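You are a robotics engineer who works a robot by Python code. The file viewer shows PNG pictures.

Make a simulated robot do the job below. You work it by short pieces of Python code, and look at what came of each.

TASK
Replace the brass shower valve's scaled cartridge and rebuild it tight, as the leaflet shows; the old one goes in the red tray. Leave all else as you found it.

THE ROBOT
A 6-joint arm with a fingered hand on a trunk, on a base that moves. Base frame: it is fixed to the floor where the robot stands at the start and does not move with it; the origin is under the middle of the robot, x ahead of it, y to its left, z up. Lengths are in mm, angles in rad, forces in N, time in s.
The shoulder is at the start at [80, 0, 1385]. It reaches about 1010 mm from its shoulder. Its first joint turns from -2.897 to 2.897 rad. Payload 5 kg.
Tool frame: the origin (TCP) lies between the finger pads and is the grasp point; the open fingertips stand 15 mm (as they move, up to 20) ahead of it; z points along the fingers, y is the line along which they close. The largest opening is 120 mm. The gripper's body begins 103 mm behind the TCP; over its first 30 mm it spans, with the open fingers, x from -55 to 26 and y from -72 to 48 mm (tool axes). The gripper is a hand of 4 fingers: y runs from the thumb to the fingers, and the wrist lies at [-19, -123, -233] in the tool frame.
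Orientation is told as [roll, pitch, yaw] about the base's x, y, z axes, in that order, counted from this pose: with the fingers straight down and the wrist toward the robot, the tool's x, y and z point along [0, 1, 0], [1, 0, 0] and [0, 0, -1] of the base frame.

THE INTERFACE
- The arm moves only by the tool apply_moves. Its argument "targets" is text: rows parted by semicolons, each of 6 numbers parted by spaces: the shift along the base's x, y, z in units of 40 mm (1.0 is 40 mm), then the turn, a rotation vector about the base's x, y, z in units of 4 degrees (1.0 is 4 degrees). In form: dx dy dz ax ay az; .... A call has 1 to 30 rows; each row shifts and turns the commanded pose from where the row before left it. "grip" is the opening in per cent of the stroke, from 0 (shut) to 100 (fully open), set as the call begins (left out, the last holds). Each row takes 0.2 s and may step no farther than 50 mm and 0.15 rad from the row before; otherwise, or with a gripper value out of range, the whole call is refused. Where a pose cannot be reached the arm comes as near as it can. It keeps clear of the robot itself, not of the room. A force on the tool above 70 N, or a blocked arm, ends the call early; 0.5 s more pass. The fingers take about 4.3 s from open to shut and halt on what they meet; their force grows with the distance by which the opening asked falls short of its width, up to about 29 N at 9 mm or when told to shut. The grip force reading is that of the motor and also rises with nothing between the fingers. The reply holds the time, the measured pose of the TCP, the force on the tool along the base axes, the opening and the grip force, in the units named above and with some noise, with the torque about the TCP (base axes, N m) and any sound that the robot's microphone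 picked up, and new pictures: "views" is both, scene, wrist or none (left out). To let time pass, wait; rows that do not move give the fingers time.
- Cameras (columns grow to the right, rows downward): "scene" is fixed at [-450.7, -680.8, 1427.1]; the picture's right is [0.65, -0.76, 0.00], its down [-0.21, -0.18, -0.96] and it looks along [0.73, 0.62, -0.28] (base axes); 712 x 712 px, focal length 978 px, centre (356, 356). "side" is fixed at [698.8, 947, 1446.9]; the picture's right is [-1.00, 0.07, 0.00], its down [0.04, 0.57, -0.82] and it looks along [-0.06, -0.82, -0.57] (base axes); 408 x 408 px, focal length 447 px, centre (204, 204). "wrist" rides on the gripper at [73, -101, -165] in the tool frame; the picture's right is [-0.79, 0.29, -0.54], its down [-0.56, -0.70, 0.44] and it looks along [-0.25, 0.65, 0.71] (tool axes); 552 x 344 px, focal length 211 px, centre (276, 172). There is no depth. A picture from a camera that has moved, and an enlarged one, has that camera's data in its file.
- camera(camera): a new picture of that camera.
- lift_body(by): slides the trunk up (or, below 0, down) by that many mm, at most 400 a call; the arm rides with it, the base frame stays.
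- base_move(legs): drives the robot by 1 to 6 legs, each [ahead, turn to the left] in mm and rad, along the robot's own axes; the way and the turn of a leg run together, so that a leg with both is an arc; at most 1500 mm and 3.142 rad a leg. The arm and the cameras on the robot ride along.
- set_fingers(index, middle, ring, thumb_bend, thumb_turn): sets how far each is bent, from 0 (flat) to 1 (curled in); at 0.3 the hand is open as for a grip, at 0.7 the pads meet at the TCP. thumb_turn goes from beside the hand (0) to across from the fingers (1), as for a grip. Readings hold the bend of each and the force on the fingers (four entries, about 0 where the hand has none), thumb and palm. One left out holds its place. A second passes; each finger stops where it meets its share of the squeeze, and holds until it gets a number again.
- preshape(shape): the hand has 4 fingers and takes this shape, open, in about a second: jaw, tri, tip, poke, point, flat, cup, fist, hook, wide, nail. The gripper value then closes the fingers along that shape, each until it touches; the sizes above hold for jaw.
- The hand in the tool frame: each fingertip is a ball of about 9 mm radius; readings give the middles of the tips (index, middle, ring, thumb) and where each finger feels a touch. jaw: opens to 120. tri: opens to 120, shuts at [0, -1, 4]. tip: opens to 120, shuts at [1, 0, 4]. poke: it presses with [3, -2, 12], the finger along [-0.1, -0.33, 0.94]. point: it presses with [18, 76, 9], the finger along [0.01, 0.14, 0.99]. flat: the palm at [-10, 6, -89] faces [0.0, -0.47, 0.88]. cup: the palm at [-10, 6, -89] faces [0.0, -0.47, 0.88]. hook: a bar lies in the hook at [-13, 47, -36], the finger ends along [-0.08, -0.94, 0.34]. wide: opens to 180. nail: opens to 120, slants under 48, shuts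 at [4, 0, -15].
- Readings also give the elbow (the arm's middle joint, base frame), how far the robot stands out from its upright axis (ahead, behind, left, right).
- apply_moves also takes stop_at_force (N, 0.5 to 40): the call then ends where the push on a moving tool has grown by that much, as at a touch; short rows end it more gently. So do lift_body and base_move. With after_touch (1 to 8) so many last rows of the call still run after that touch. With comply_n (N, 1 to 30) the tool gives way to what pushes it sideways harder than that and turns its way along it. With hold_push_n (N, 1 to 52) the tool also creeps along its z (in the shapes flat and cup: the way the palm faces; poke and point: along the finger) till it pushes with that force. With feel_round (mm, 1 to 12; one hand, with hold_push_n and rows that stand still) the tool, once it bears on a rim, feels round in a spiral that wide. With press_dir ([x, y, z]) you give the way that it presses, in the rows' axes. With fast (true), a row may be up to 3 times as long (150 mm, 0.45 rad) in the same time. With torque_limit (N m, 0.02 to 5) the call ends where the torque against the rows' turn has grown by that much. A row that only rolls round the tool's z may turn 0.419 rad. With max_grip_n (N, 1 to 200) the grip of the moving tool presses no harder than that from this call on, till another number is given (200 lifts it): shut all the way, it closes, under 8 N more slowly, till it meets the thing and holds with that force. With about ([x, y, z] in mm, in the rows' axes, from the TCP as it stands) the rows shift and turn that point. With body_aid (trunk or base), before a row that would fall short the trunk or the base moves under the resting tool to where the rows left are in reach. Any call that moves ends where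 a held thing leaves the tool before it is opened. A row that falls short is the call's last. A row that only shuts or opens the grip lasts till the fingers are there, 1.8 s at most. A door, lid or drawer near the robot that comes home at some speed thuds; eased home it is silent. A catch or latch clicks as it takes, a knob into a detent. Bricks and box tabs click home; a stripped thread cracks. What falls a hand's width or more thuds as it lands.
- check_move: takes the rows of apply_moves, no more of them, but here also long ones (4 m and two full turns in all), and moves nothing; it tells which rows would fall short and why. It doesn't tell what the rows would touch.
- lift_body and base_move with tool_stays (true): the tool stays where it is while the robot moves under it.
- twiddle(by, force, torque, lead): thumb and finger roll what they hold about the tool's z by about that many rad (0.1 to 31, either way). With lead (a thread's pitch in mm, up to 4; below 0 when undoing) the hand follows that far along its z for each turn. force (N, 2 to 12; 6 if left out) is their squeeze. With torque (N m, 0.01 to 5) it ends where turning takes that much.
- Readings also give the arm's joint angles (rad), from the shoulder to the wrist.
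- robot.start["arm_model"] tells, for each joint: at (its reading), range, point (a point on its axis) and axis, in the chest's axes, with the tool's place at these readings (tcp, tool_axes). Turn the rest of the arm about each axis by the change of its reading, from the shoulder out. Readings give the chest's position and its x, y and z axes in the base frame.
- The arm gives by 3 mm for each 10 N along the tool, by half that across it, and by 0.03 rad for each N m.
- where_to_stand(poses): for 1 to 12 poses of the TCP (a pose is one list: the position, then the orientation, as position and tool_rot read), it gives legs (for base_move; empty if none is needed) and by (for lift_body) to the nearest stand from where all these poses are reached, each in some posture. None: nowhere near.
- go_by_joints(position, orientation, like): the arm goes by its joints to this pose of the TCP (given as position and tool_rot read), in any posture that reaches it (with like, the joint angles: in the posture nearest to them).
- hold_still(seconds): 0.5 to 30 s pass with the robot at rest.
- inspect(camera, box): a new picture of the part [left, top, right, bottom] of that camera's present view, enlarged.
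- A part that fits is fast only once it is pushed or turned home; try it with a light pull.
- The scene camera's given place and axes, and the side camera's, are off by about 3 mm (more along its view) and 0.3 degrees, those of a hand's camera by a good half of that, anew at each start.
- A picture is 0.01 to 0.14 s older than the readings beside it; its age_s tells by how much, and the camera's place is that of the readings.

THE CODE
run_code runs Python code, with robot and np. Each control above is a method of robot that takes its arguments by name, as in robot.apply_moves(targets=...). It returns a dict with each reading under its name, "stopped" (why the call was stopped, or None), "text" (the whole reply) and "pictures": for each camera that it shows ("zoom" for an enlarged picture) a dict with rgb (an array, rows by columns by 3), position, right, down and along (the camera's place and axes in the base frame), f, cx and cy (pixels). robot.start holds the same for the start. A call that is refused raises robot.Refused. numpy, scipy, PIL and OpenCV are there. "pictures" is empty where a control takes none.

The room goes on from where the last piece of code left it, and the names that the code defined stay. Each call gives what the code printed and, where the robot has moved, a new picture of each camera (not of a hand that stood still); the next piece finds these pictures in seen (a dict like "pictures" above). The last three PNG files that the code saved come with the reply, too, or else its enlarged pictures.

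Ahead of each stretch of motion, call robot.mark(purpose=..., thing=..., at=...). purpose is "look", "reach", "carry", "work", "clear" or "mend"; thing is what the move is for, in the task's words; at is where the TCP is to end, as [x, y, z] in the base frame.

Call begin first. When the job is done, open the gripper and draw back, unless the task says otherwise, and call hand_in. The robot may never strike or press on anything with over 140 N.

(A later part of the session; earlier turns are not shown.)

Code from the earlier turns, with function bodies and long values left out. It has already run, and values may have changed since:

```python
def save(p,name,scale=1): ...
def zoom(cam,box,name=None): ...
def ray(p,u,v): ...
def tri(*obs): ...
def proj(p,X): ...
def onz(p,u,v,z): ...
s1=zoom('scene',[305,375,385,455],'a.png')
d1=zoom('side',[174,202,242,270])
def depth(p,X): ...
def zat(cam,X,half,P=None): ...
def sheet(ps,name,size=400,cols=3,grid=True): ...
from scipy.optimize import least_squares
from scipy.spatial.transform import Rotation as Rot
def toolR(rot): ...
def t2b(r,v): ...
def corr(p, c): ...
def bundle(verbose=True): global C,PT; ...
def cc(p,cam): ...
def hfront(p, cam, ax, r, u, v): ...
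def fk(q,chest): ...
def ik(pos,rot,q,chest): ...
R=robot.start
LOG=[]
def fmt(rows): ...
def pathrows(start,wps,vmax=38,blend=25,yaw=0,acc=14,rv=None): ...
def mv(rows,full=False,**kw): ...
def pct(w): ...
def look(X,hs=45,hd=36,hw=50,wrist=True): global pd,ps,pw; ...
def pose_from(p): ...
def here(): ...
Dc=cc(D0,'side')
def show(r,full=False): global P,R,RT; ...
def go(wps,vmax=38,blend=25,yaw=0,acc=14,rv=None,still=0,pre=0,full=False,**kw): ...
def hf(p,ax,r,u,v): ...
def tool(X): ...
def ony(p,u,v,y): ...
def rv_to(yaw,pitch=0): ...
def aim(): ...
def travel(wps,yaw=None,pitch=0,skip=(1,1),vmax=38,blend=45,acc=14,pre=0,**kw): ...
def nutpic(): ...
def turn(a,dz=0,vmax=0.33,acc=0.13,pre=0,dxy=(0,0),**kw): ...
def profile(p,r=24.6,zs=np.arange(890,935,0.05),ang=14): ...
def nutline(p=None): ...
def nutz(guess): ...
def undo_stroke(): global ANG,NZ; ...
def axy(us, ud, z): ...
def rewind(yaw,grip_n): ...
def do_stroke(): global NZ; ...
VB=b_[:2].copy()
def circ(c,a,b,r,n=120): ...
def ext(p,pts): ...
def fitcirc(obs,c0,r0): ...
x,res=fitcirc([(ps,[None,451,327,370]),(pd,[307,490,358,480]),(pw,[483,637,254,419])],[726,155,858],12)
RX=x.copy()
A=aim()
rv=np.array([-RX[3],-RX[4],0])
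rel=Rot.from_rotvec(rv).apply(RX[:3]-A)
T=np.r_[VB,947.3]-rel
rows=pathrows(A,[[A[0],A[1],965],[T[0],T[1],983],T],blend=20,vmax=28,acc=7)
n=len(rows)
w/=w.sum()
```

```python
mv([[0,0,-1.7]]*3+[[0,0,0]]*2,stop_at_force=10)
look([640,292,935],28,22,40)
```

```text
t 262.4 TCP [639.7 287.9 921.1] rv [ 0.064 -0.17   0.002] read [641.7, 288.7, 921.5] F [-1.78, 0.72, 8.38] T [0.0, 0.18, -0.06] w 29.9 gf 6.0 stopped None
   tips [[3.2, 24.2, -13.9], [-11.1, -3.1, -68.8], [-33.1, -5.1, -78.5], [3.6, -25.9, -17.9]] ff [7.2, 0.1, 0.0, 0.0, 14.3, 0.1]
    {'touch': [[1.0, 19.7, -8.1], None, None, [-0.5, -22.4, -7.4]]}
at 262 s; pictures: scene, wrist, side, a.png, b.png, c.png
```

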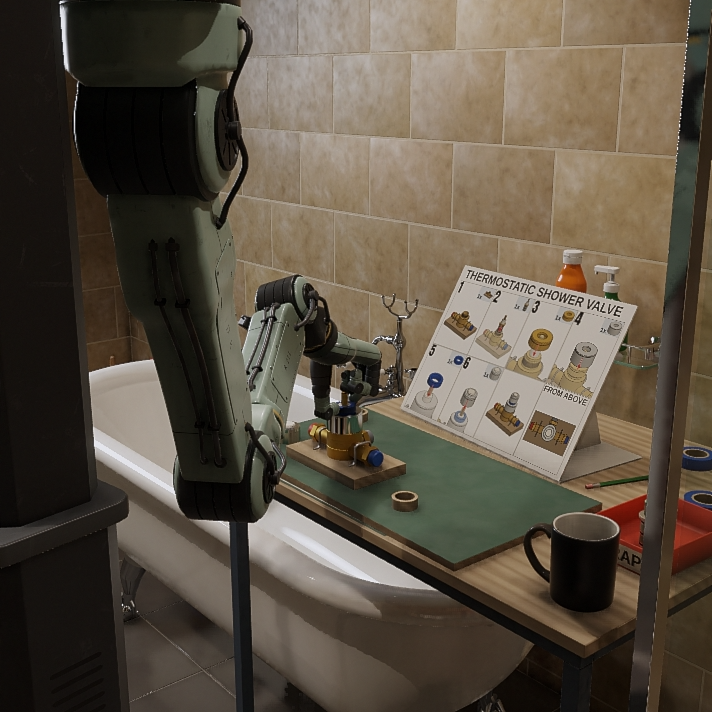

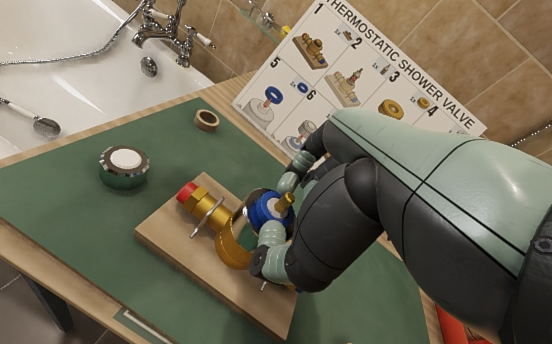

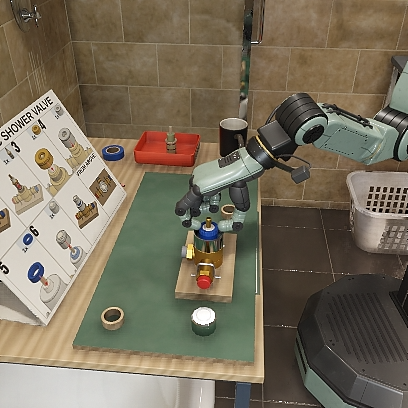

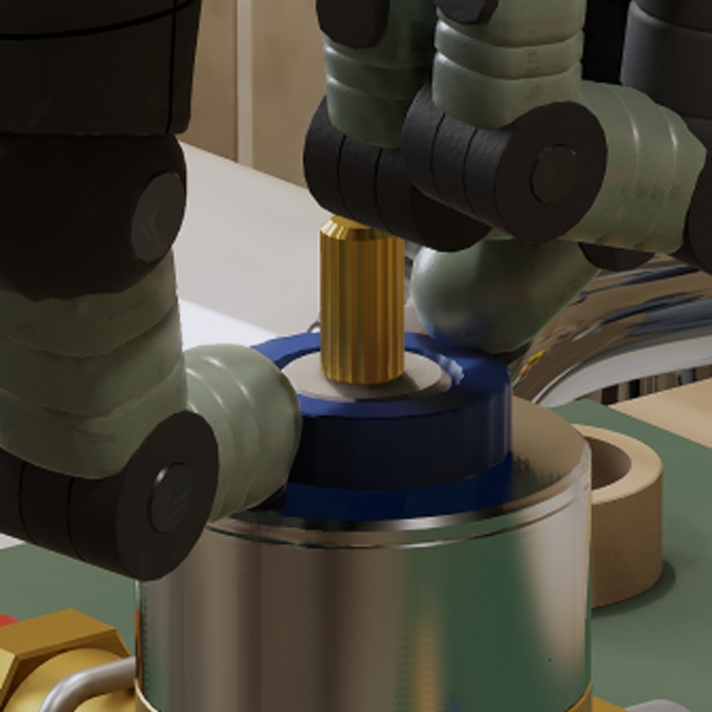

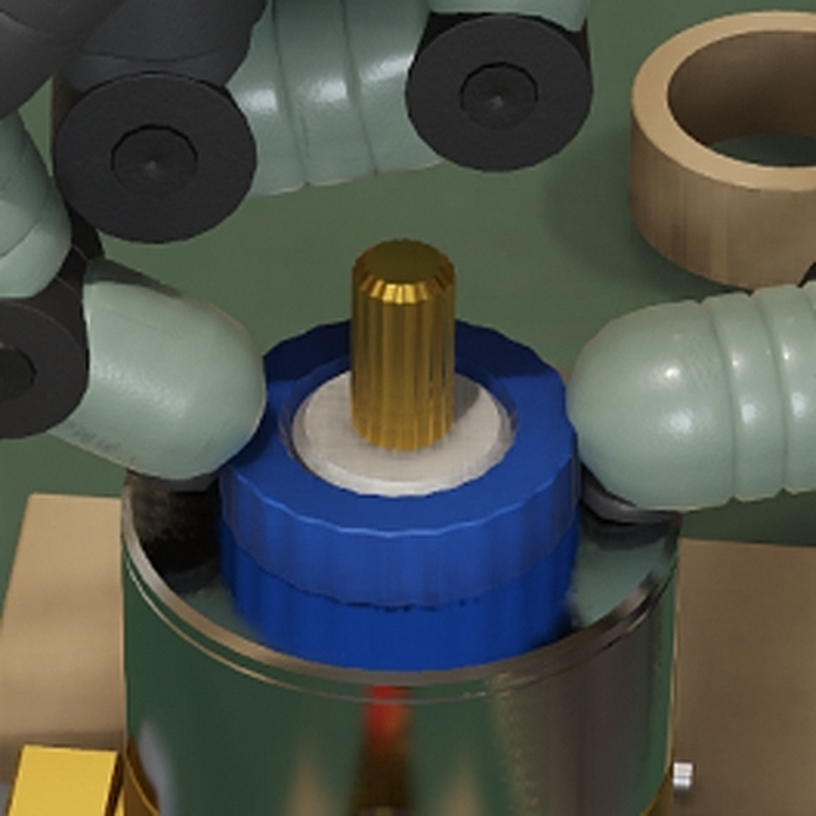

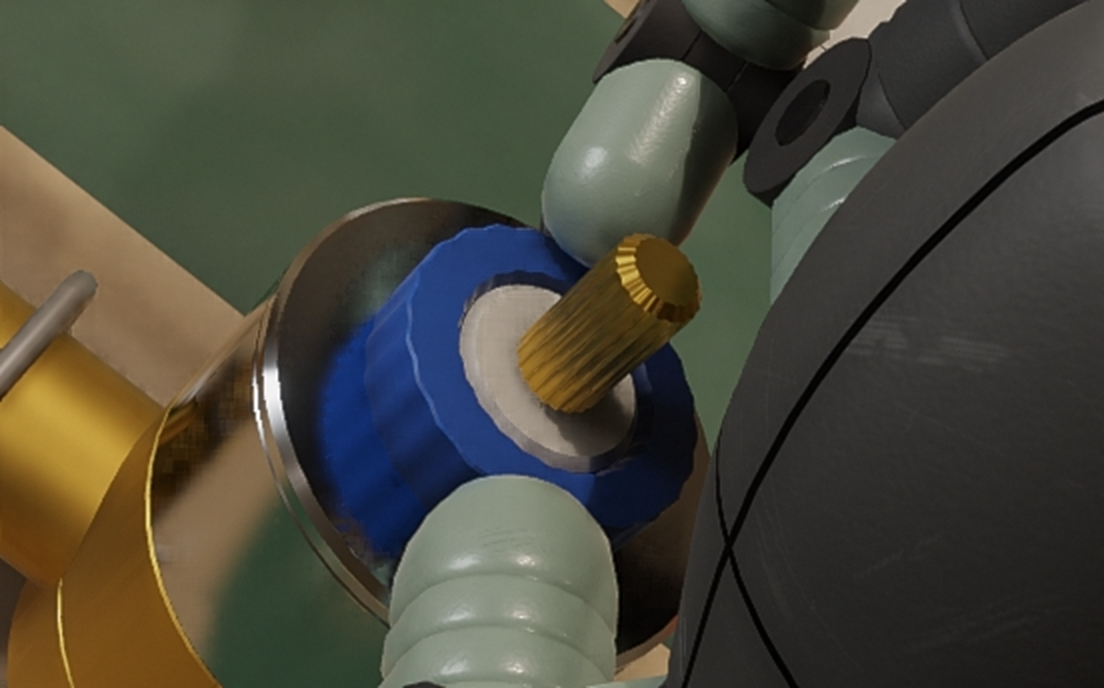

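```python
robot.mark(purpose='clear',thing='blue ring',at=[641,289,975])
mv([[0,0,2.4],[0,0,2.4],[0,0,0],[0,0,0],[0,0,0]],grip=pct(43))
assert R['width']>38
A=aim()
robot.mark(purpose='reach',thing='valve knob',at=[660.1,438.9,854])
travel([[A[0],A[1],980],[660.1,438.9,975],[660.1,438.9,905]],yaw=0,pitch=0,skip=(2,1),blend=30,vmax=34)
show(robot.preshape(shape='tri'))
travel([[660.1,438.9,854]],vmax=7,acc=5,grip=pct(50))
look([660,439,850],36,36)
save(zat('side',[640,292,930],24,Dc),'c.png',2)
```

```text
t 263.9 TCP [642.1 288.1 921.2] rv [ 0.061 -0.168  0.002] read [642.8, 289.4, 922.1] F [0.47, 0.2, 1.37] T [-0.01, 0.09, 0.01] w 45.1 gf 0.0 stopped None
   tips [[3.1, 31.6, -13.9], [-11.0, -3.6, -56.6], [-33.2, -8.3, -66.4], [1.7, -34.6, -16.6]] ff [0.0, 0.0, 0.0, 0.1, 2.1, 0.1]
    {'touch': [None, None, None, [-2.4, -27.4, -6.6]]}
t 266.4 TCP [658.  438.3 904.1] rv [ 0.003  0.001 -0.004] read [659.2, 438.5, 904.5] F [0.7, 0.1, -0.9] T [0.04, 0.01, 0.01] w 42.5 gf 0.2 stopped None
   tips [[3.1, 31.6, -13.9], [-10.7, -4.5, -56.1], [-33.1, -7.4, -66.4], [2.4, -32.2, -15.7]] ff [0.1, 0.0, 0.0, 0.1, 0.0, 0.0]
t 267.3 TCP [658.1 438.5 903.9] rv [ 0.003  0.001 -0.004] read [659.3, 438.6, 904.3] F [0.0, -0.6, 0.6] T [0.01, 0.03, 0.02] w 115.3 gf 0.1 stopped None
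   tips [[10.3, 65.0, 4.6], [-12.1, 64.1, 5.2], [-33.1, -7.4, -66.4], [0.8, -69.5, 3.6]] ff [0.1, 0.0, 0.0, 0.0, 0.0, 0.0]
t 269.5 TCP [660.5 438.9 853.1] rv [ 0.     0.    -0.003] read [660.7, 438.4, 852.4] F [-0.3, 0.3, 0.6] T [0.0, 0.0, -0.01] w 49.2 gf 0.1 stopped None
   tips [[10.8, 34.6, 4.5], [-10.6, 34.4, 3.7], [-33.1, -8.5, -64.7], [0.0, -35.4, 3.6]] ff [0.0, 0.1, 0.0, 0.1, 0.1, 0.0]
at 269 s; pictures: scene, wrist, side, a.png, b.png, c.png
```

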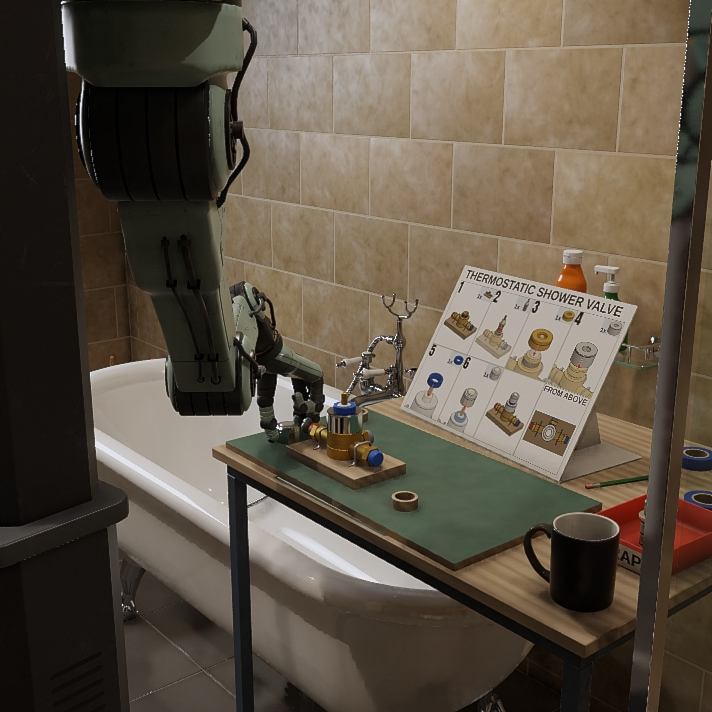

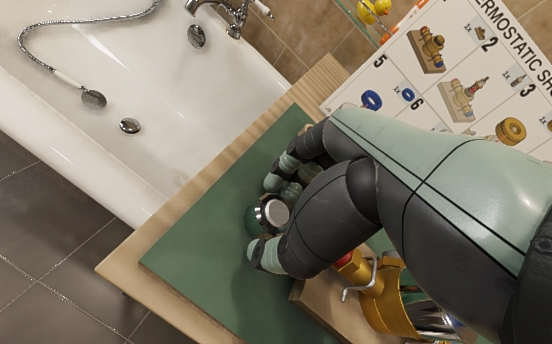

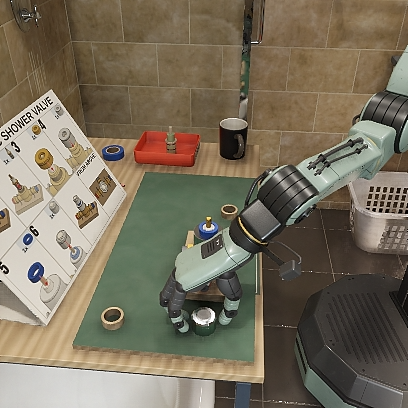

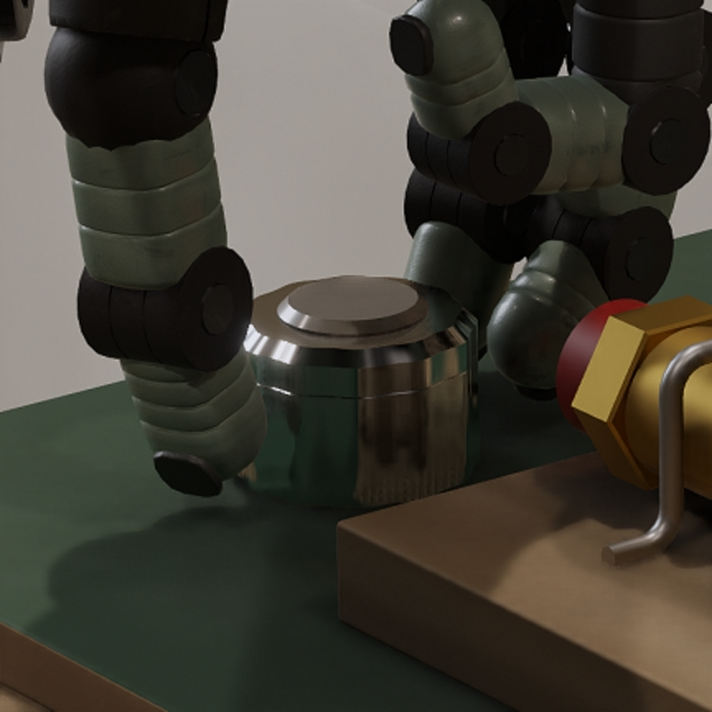

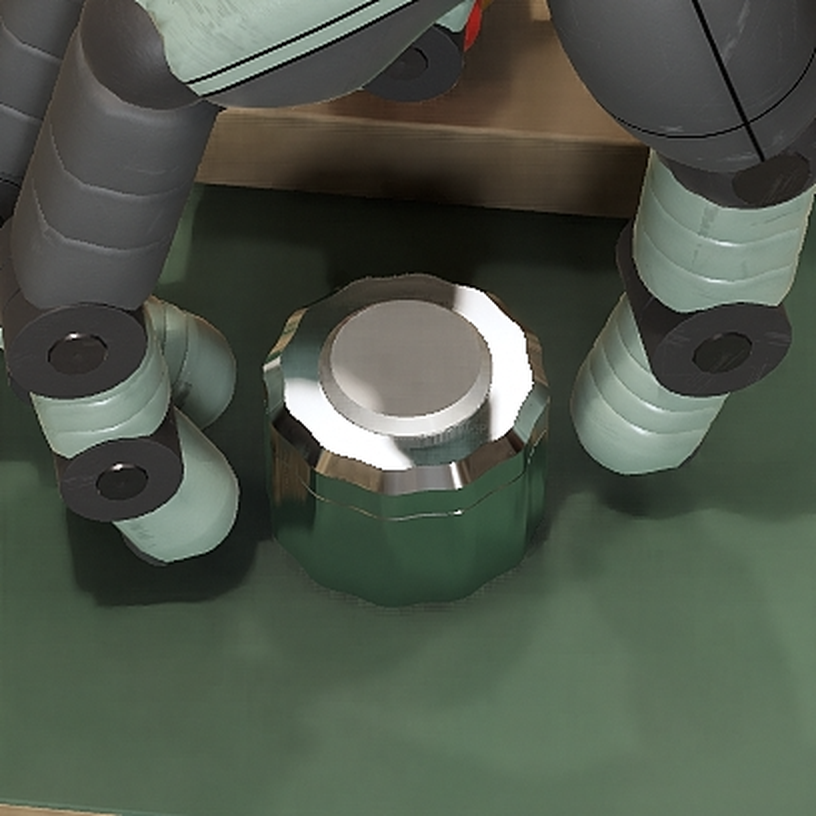

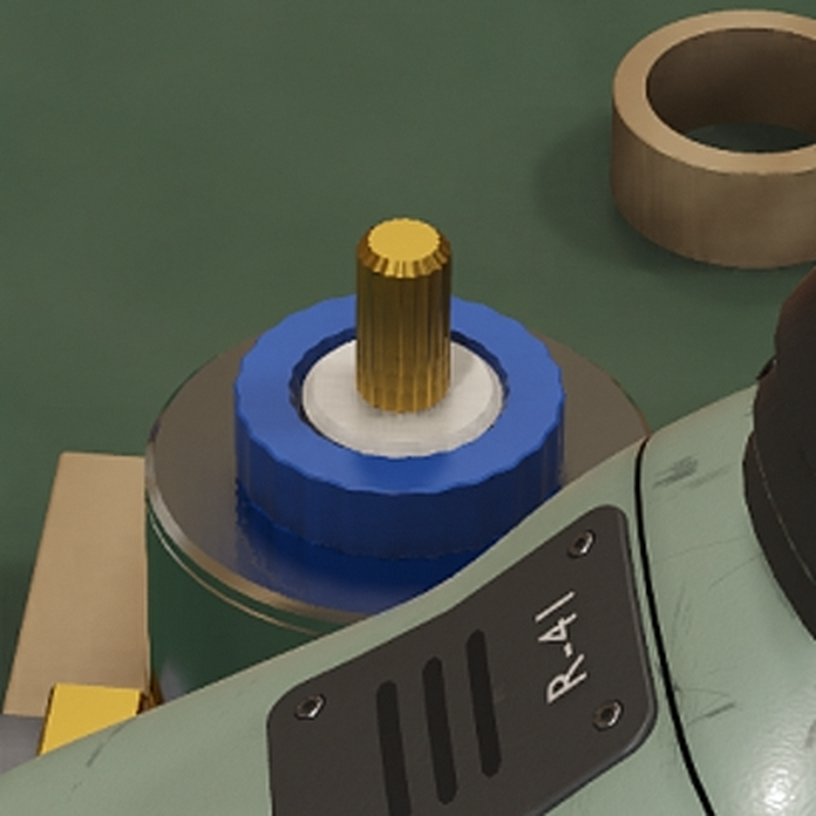

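```python
mv([[0,0,0]],grip=0,max_grip_n=26)
assert R['gripper_force']>12 and 29<R['width']<40
tp=np.array(R['fingertips']);ym=(tp[0,1]+tp[1,1])/2;D=ym-tp[3,1];r_=(D*D+11.4**2)/(2*D);yc=tp[3,1]+r_;print('centre in hand',yc)
A=aim()
T=np.array([640.0-yc,291.7,A[2]+128.5])
robot.mark(purpose='carry',thing='valve knob',at=[T[0],T[1],957])
travel([[A[0],A[1],995],[T[0],T[1],1000],T],blend=28,vmax=32,acc=9)
look([640,292,962],32,28,45)
```

```text
t 271.2 TCP [660.5 438.9 853.2] rv [ 0.001 -0.    -0.003] read [660.7, 438.4, 852.5] F [-0.08, 0.03, 0.18] T [0.05, -0.03, 0.01] w 31.5 gf 18.0 stopped None
   tips [[11.0, 22.8, 5.4], [-10.8, 23.5, 4.8], [-32.4, -7.6, -72.1], [-1.1, -28.9, 2.8]] ff [9.9, 8.3, 0.0, 0.0, 17.1, 0.1]
    {'touch': [[9.4, 17.2, 6.0], [-9.7, 17.9, 5.0], None, [-0.9, -21.3, 3.0]]}
centre in hand -1.626585014409219
t 274.2 TCP [641.1 290.6 981.1] rv [ 0.002  0.    -0.005] read [641.7, 293.0, 982.6] F [-0.2, 0.4, -0.8] T [-0.02, 0.01, -0.02] w 30.1 gf 26.1 stopped None
   tips [[11.8, 22.5, 5.2], [-11.8, 23.5, 4.0], [-33.0, -5.5, -78.5], [-0.4, -28.4, 3.6]] ff [12.8, 9.6, 0.0, 0.1, 23.6, 0.1]
    {'touch': [[9.6, 17.2, 4.9], [-9.4, 17.2, 4.3], None, [-0.7, -22.2, 3.0]]}
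at 274 s; pictures: scene, wrist, side, a.png, b.png, c.png
```

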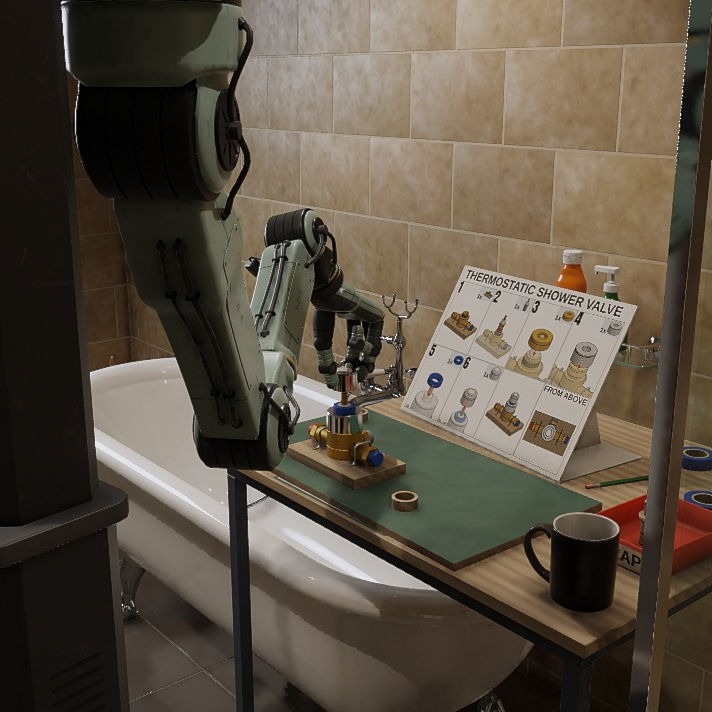

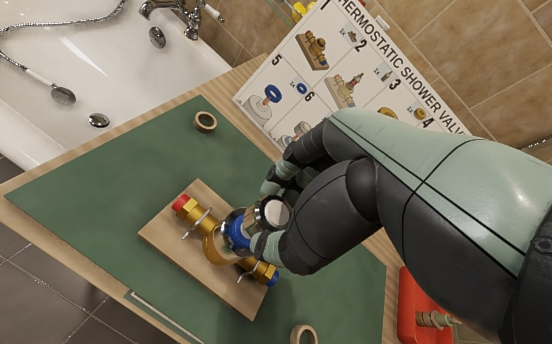

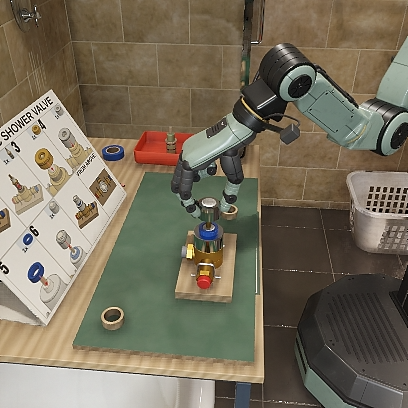

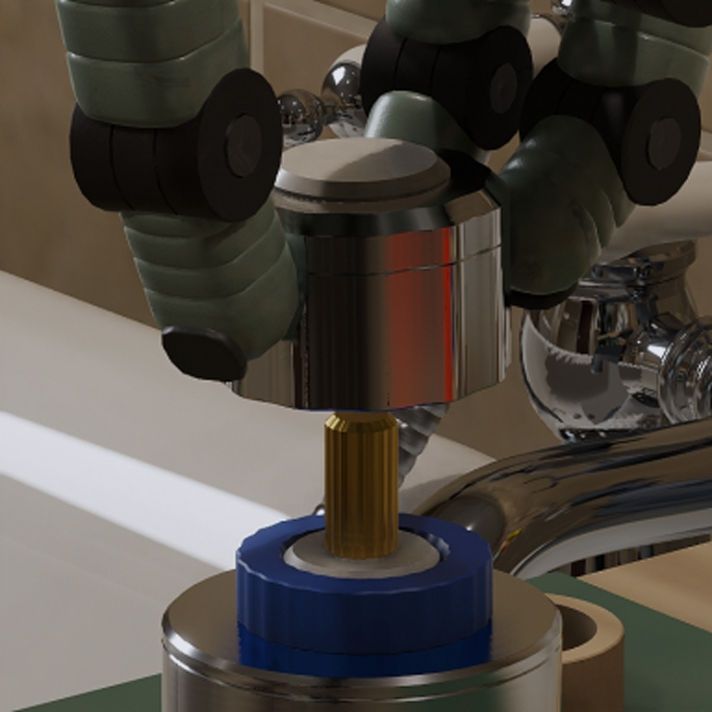

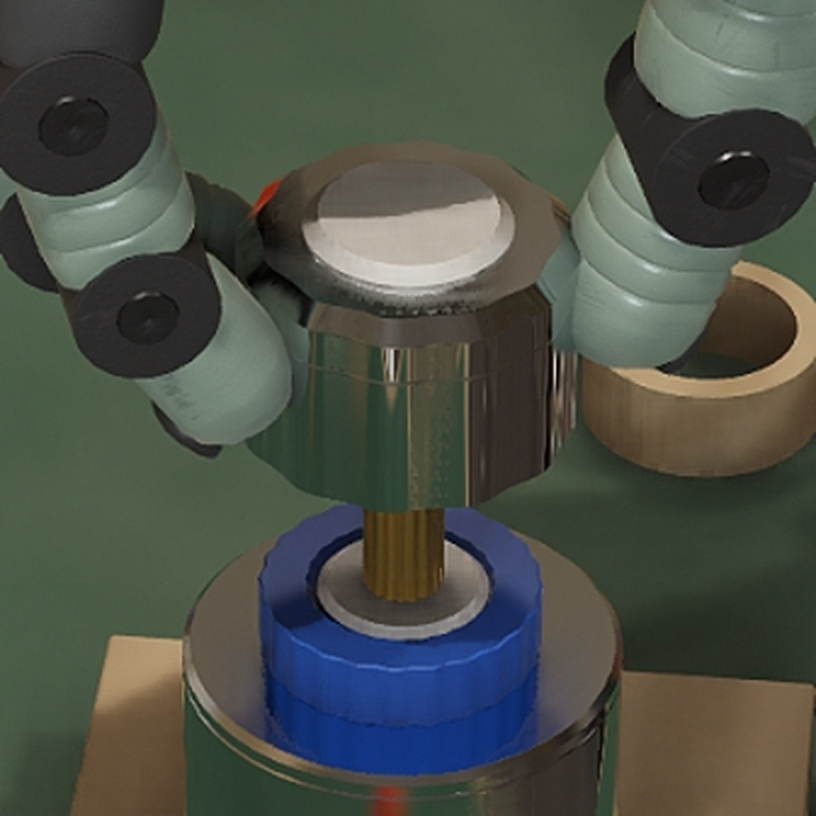

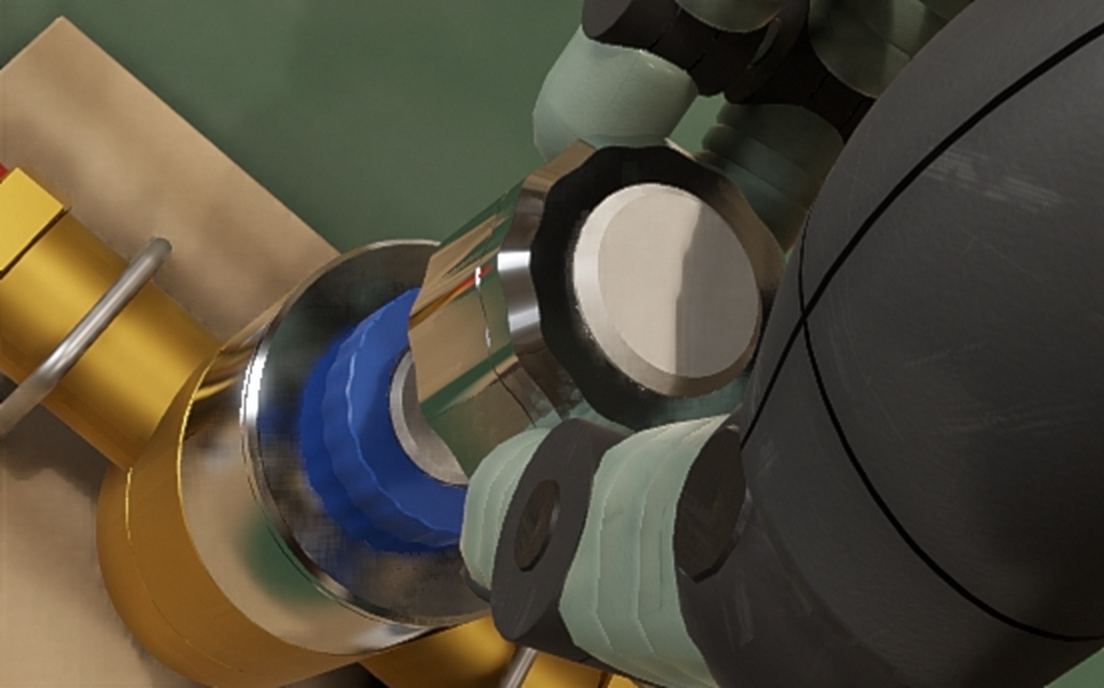

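```python
kt=tri((ps,359,159),(pd,409,212));kb=axy(360,411.5,959);sp=axy(362,404,948);print(kt,axy(359,409,989),kb,sp)
d=(sp-kb)[:2]*0.5+(sp[:2]-kt[0][:2])*0.5;print(d)
robot.mark(purpose='work',thing='valve knob',at=[642,291.6,956])
mv([[d[0],d[1],-1.5]]+[[0,0,-2]]*4+[[0,0,-3]]*3,stop_at_force=10)
look([640,292,955],32,28,45)
```

```text
(array([639.842, 291.635, 990.624]), [0.08, 0.08]) [639.788 291.483 989.   ] [639.176 290.916 959.   ] [640.075 291.396 948.   ]
[0.566 0.121]
t 276.2 TCP [641.7 292.  962.6] rv [ 0.001  0.001 -0.004] read [641.3, 290.7, 963.3] F [-0.2, -0.2, -0.3] T [-0.03, 0.02, 0.0] w 30.0 gf 26.2 stopped None
   tips [[11.8, 22.5, 5.2], [-11.1, 23.0, 4.1], [-33.0, -5.5, -78.5], [-0.4, -28.4, 3.6]] ff [12.9, 10.3, 0.1, 0.0, 24.5, 0.0]
    {'touch': [[10.2, 17.8, 4.4], [-9.0, 17.0, 4.2], None, [-0.2, -22.0, 4.1]]}
at 276 s; pictures: scene, wrist, side, a.png, b.png, c.png
```

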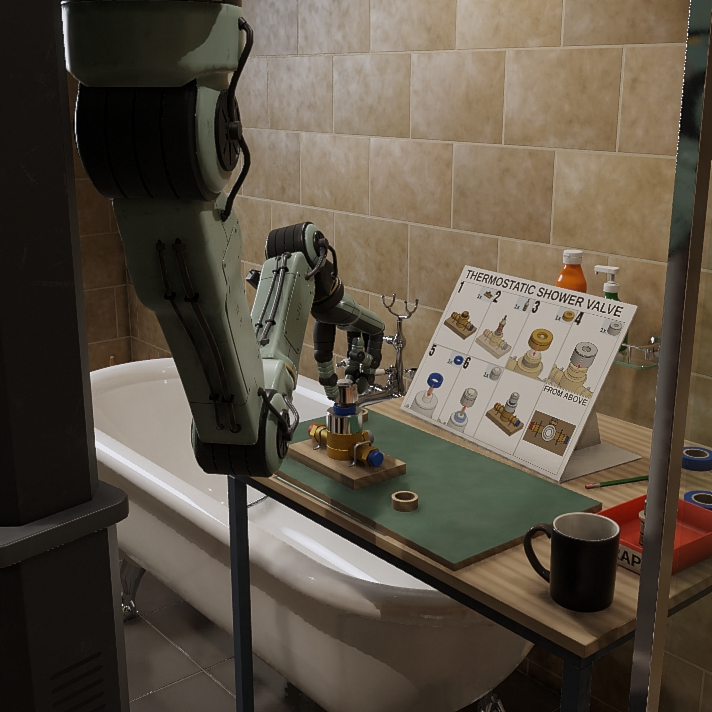

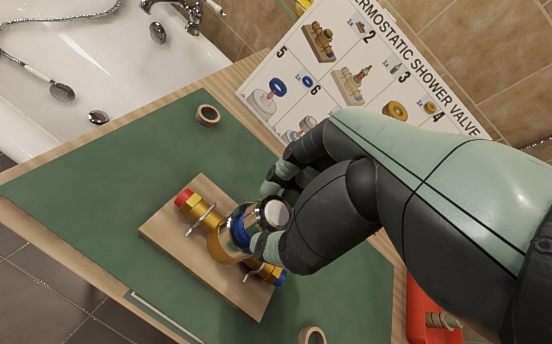

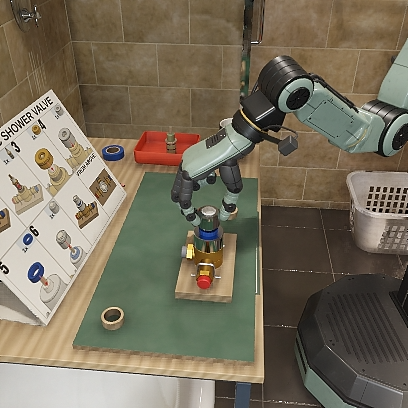

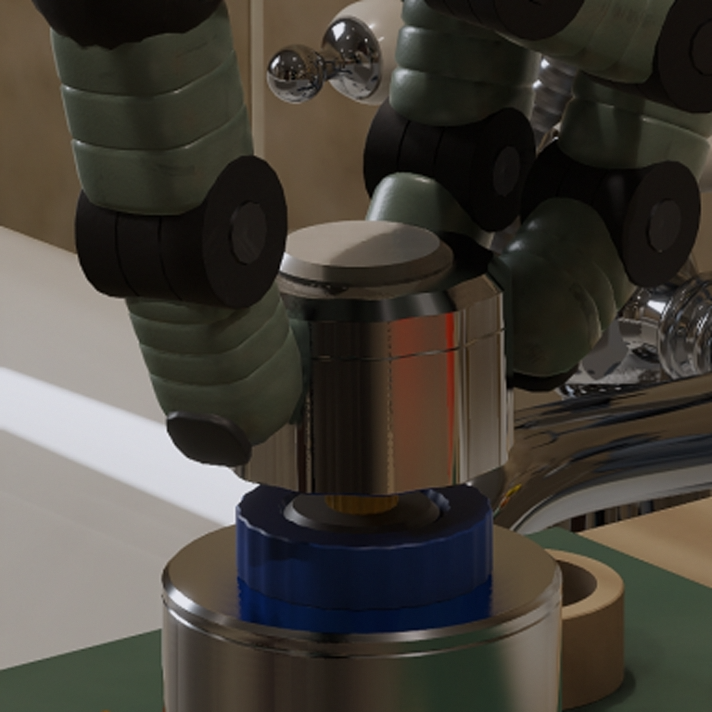

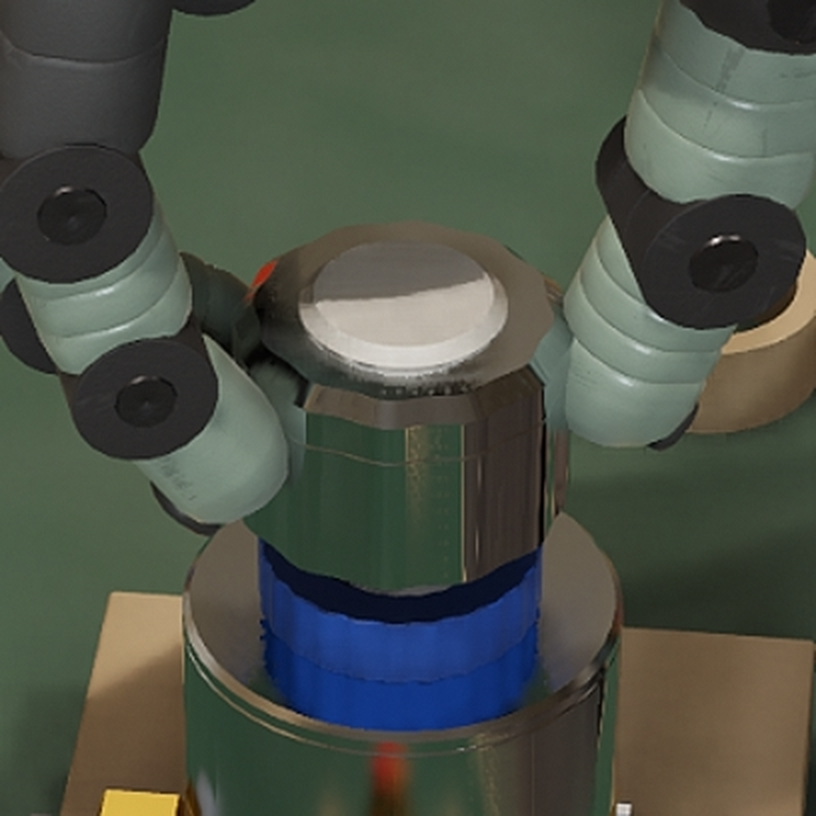

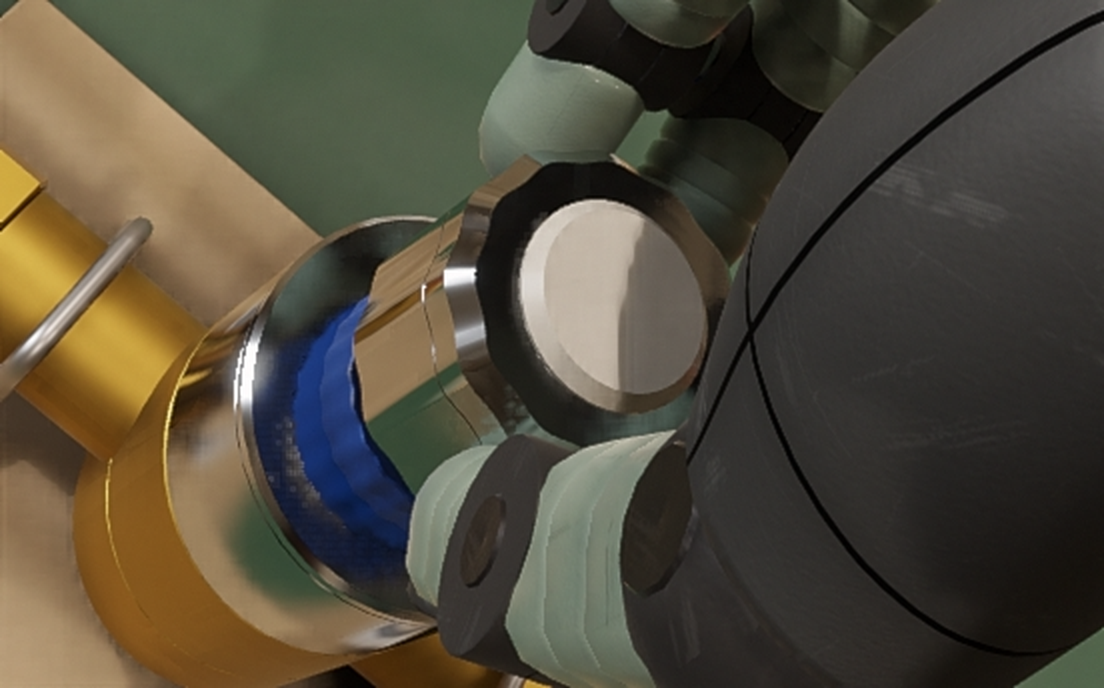

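```python
mv([[0,0,-2]]*4+[[0,0,-1.4]]*6,stop_at_force=16)
look([640,292,950],32,28,45)
print(proj(ps,PT['knob']),proj(pd,PT['knob']),aim())
```

```text
t 278.4 TCP [640.4 291.9 954.9] rv [ 0.006 -0.003 -0.004] read [641.4, 293.2, 953.2] F [-4.0, -2.0, 12.3] T [0.02, 0.08, 0.01] w 31.0 gf 26.3 stopped None
   tips [[11.8, 22.5, 5.2], [-11.1, 23.0, 4.1], [-33.0, -5.5, -78.5], [0.0, -29.1, 2.9]] ff [13.7, 10.3, 0.0, 0.0, 27.9, 0.0]
    {'touch': [[9.0, 16.0, 3.6], [-8.7, 17.0, 4.3], None, [0.5, -22.3, 2.9]], 'heard': 'snap'}
[361.705 262.449] [405.123 311.775] [642.266 292.016 947.205]
at 278 s; pictures: scene, wrist, side, a.png, b.png, c.png
```

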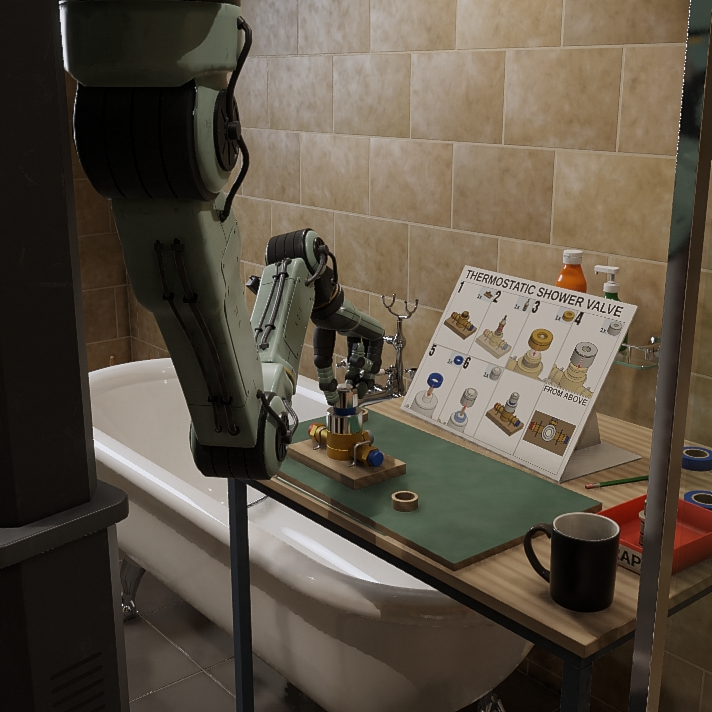

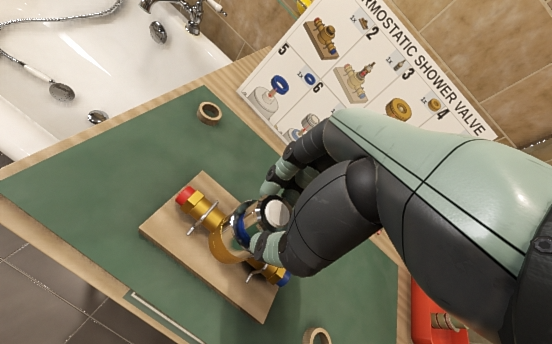

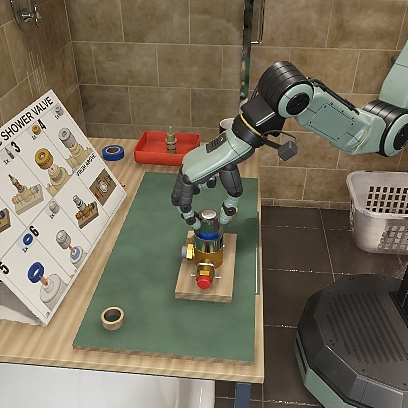

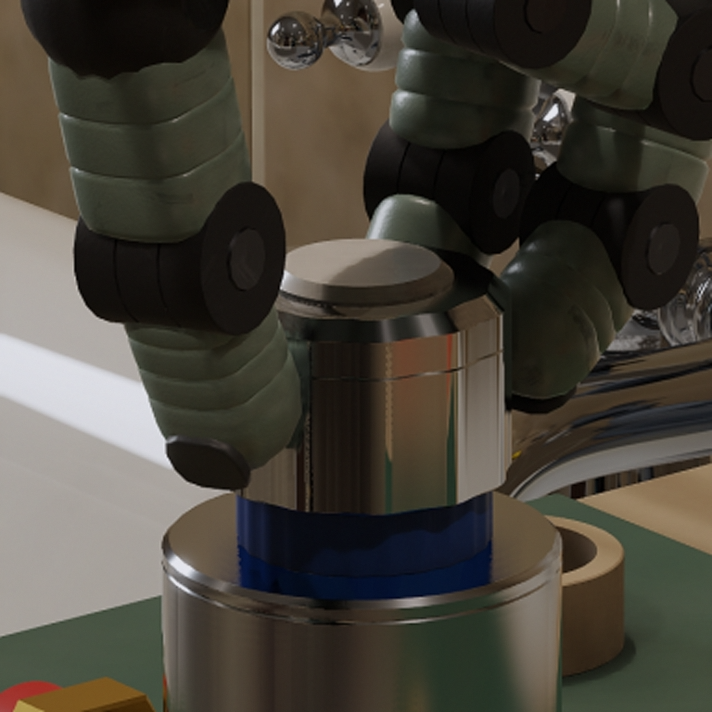

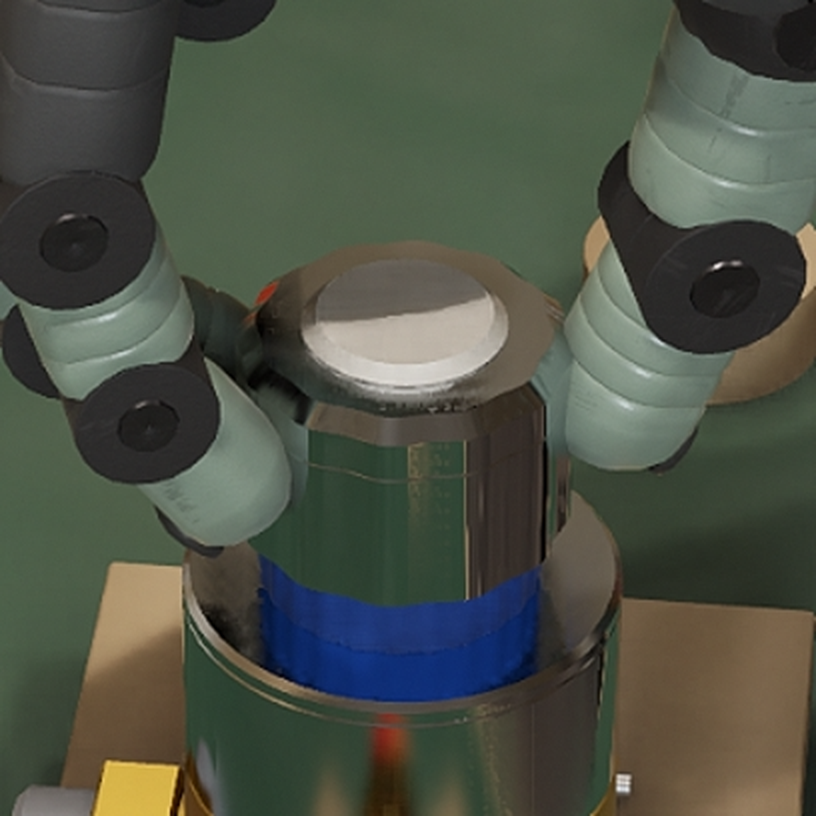

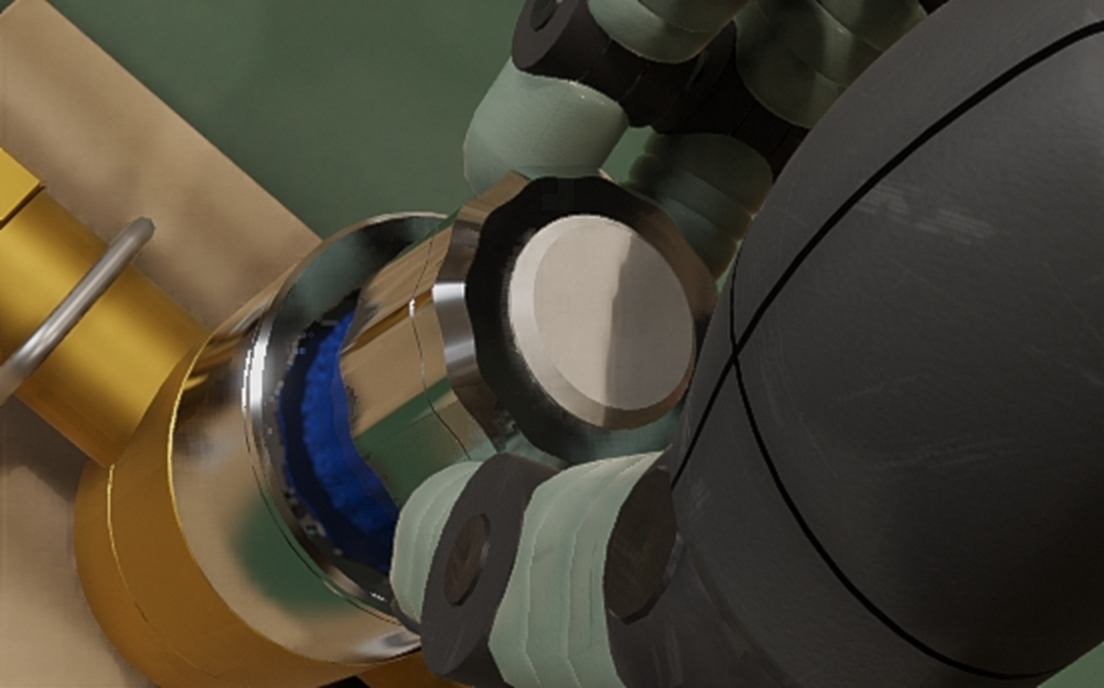

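```python
mv([[-0.2,0,3.5],[-0.2,0,3.5],[0,0,2.3],[0,0,0],[0,0,0]])
look([640,292,950],32,28,wrist=False)
```

```text
t 280.0 TCP [640.9 291.3 953.7] rv [ 0.     0.003 -0.002] read [642.4, 292.7, 955.4] F [-0.29, -0.75, -1.94] T [0.05, -0.03, 0.04] w 30.1 gf 26.3 stopped None
   tips [[11.8, 22.5, 5.2], [-11.1, 23.0, 4.1], [-33.0, -5.5, -78.5], [0.0, -29.1, 2.9]] ff [14.2, 9.9, 0.0, 0.0, 24.2, 0.1]
    {'touch': [[10.0, 17.5, 4.9], [-9.4, 16.9, 3.9], None, [-0.1, -21.2, 2.8]]}
at 280 s; pictures: scene, wrist, side, a.png, b.png
```

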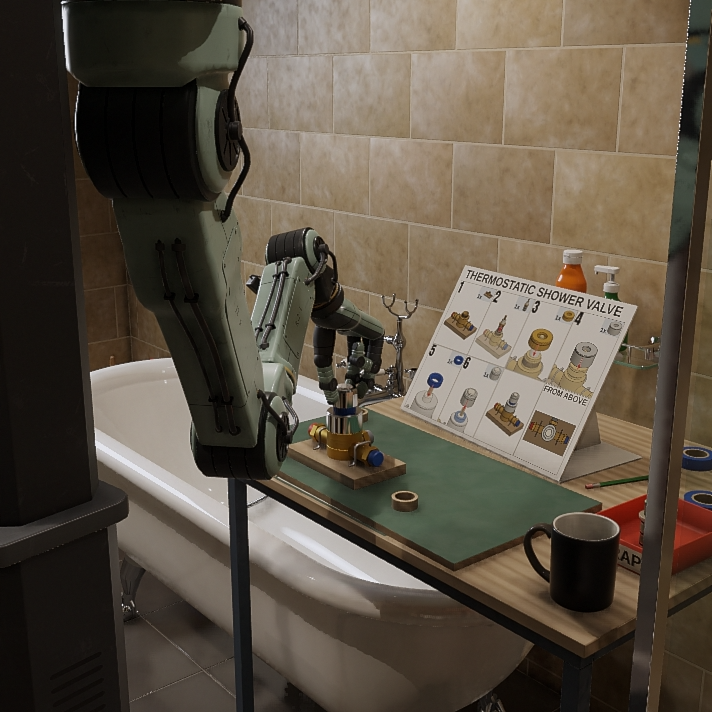

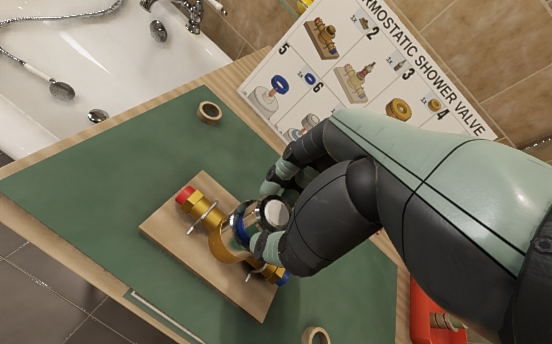

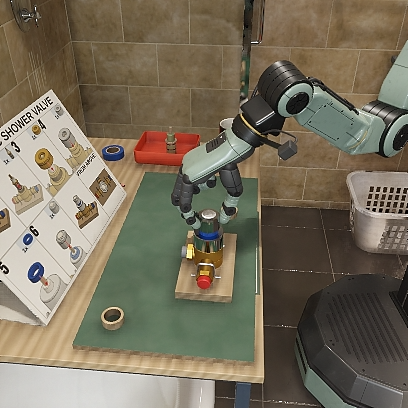

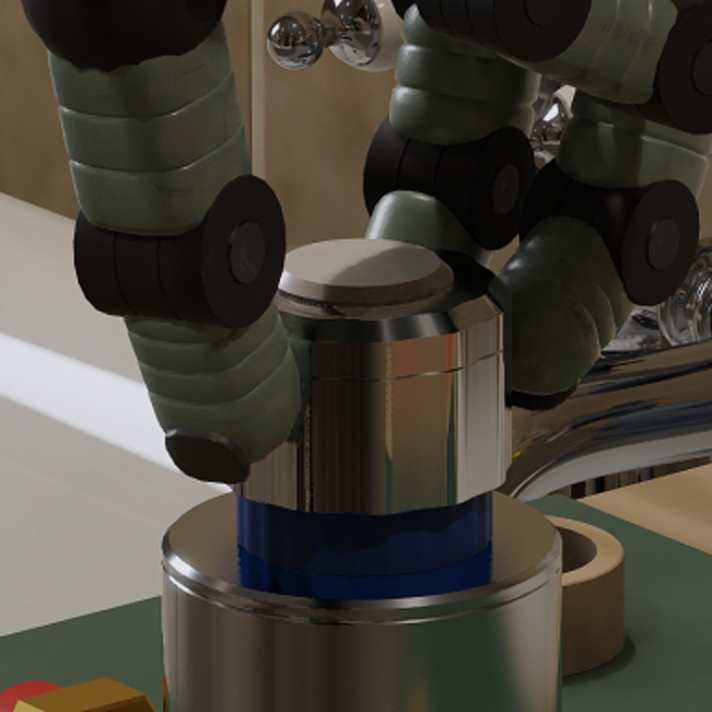

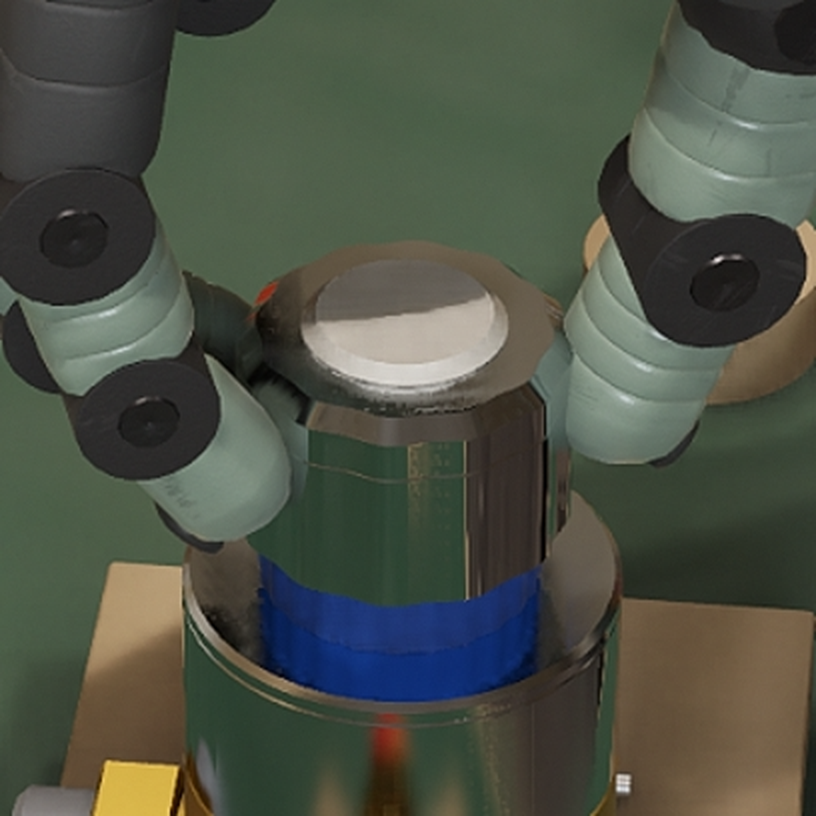

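```python
robot.mark(purpose='clear',thing='shower valve',at=[500,440,1025])
mv([[0,0,0]],grip=pct(48))
A=aim()
wps=[[A[0],A[1],1025],[500,440,1025]]
print(robot.check_move(targets=fmt(pathrows(A,wps,blend=30)))['text'])
travel(wps,blend=30,vmax=30,acc=10,grip=100)
n1=zoom('scene',[305,375,385,455]);n2=zoom('side',[174,202,242,270])
sheet([s1,n1,d1,n2],'a.png',520,2)
save(zoom('side',[120,105,260,245]),'b.png',2)
print([(r['time_s'],r['heard']) for r in LOG if 'heard' in r])
```

```text
t 281.5 TCP [642.1 291.6 957.9] rv [ 0.001  0.    -0.005] read [641.4, 292.6, 956.9] F [-0.33, 0.08, -1.48] T [0.01, 0.01, -0.02] w 47.9 gf 0.0 stopped None
   tips [[11.5, 33.2, 5.3], [-11.4, 33.0, 4.2], [-32.7, -7.7, -66.8], [-0.2, -34.8, 4.4]] ff [0.0, 0.0, 0.1, 0.0, 0.1, 0.1]
every row is in reach
fingertips at the last pose, as now bent (base frame): [[533.0, 451.0, 1020.0], [533.0, 429.0, 1021.0], [492.0, 407.0, 1092.0], [465.0, 440.0, 1021.0]]
t 284.4 TCP [ 498.1  440.5 1024.3] rv [ 0.002  0.001 -0.005] read [499.9, 439.9, 1024.5] F [0.9, -0.3, 0.6] T [-0.01, 0.02, 0.0] w 118.1 gf 0.1 stopped None
   tips [[11.3, 69.7, 4.1], [-10.5, 68.7, 5.0], [-32.8, -8.7, -66.1], [0.1, -70.1, 1.8]] ff [0.0, 0.1, 0.0, 0.0, 0.0, 0.1]
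[(9.1, 'pop'), (23.0, 'pop'), (26.7, 'snap'), (59.3, 'pop'), (134.7, 'pop'), (156.6, 'snap'), (237.7, 'snap'), (278.4, 'snap')]
at 284 s; pictures: scene, wrist, side, a.png, b.png
```

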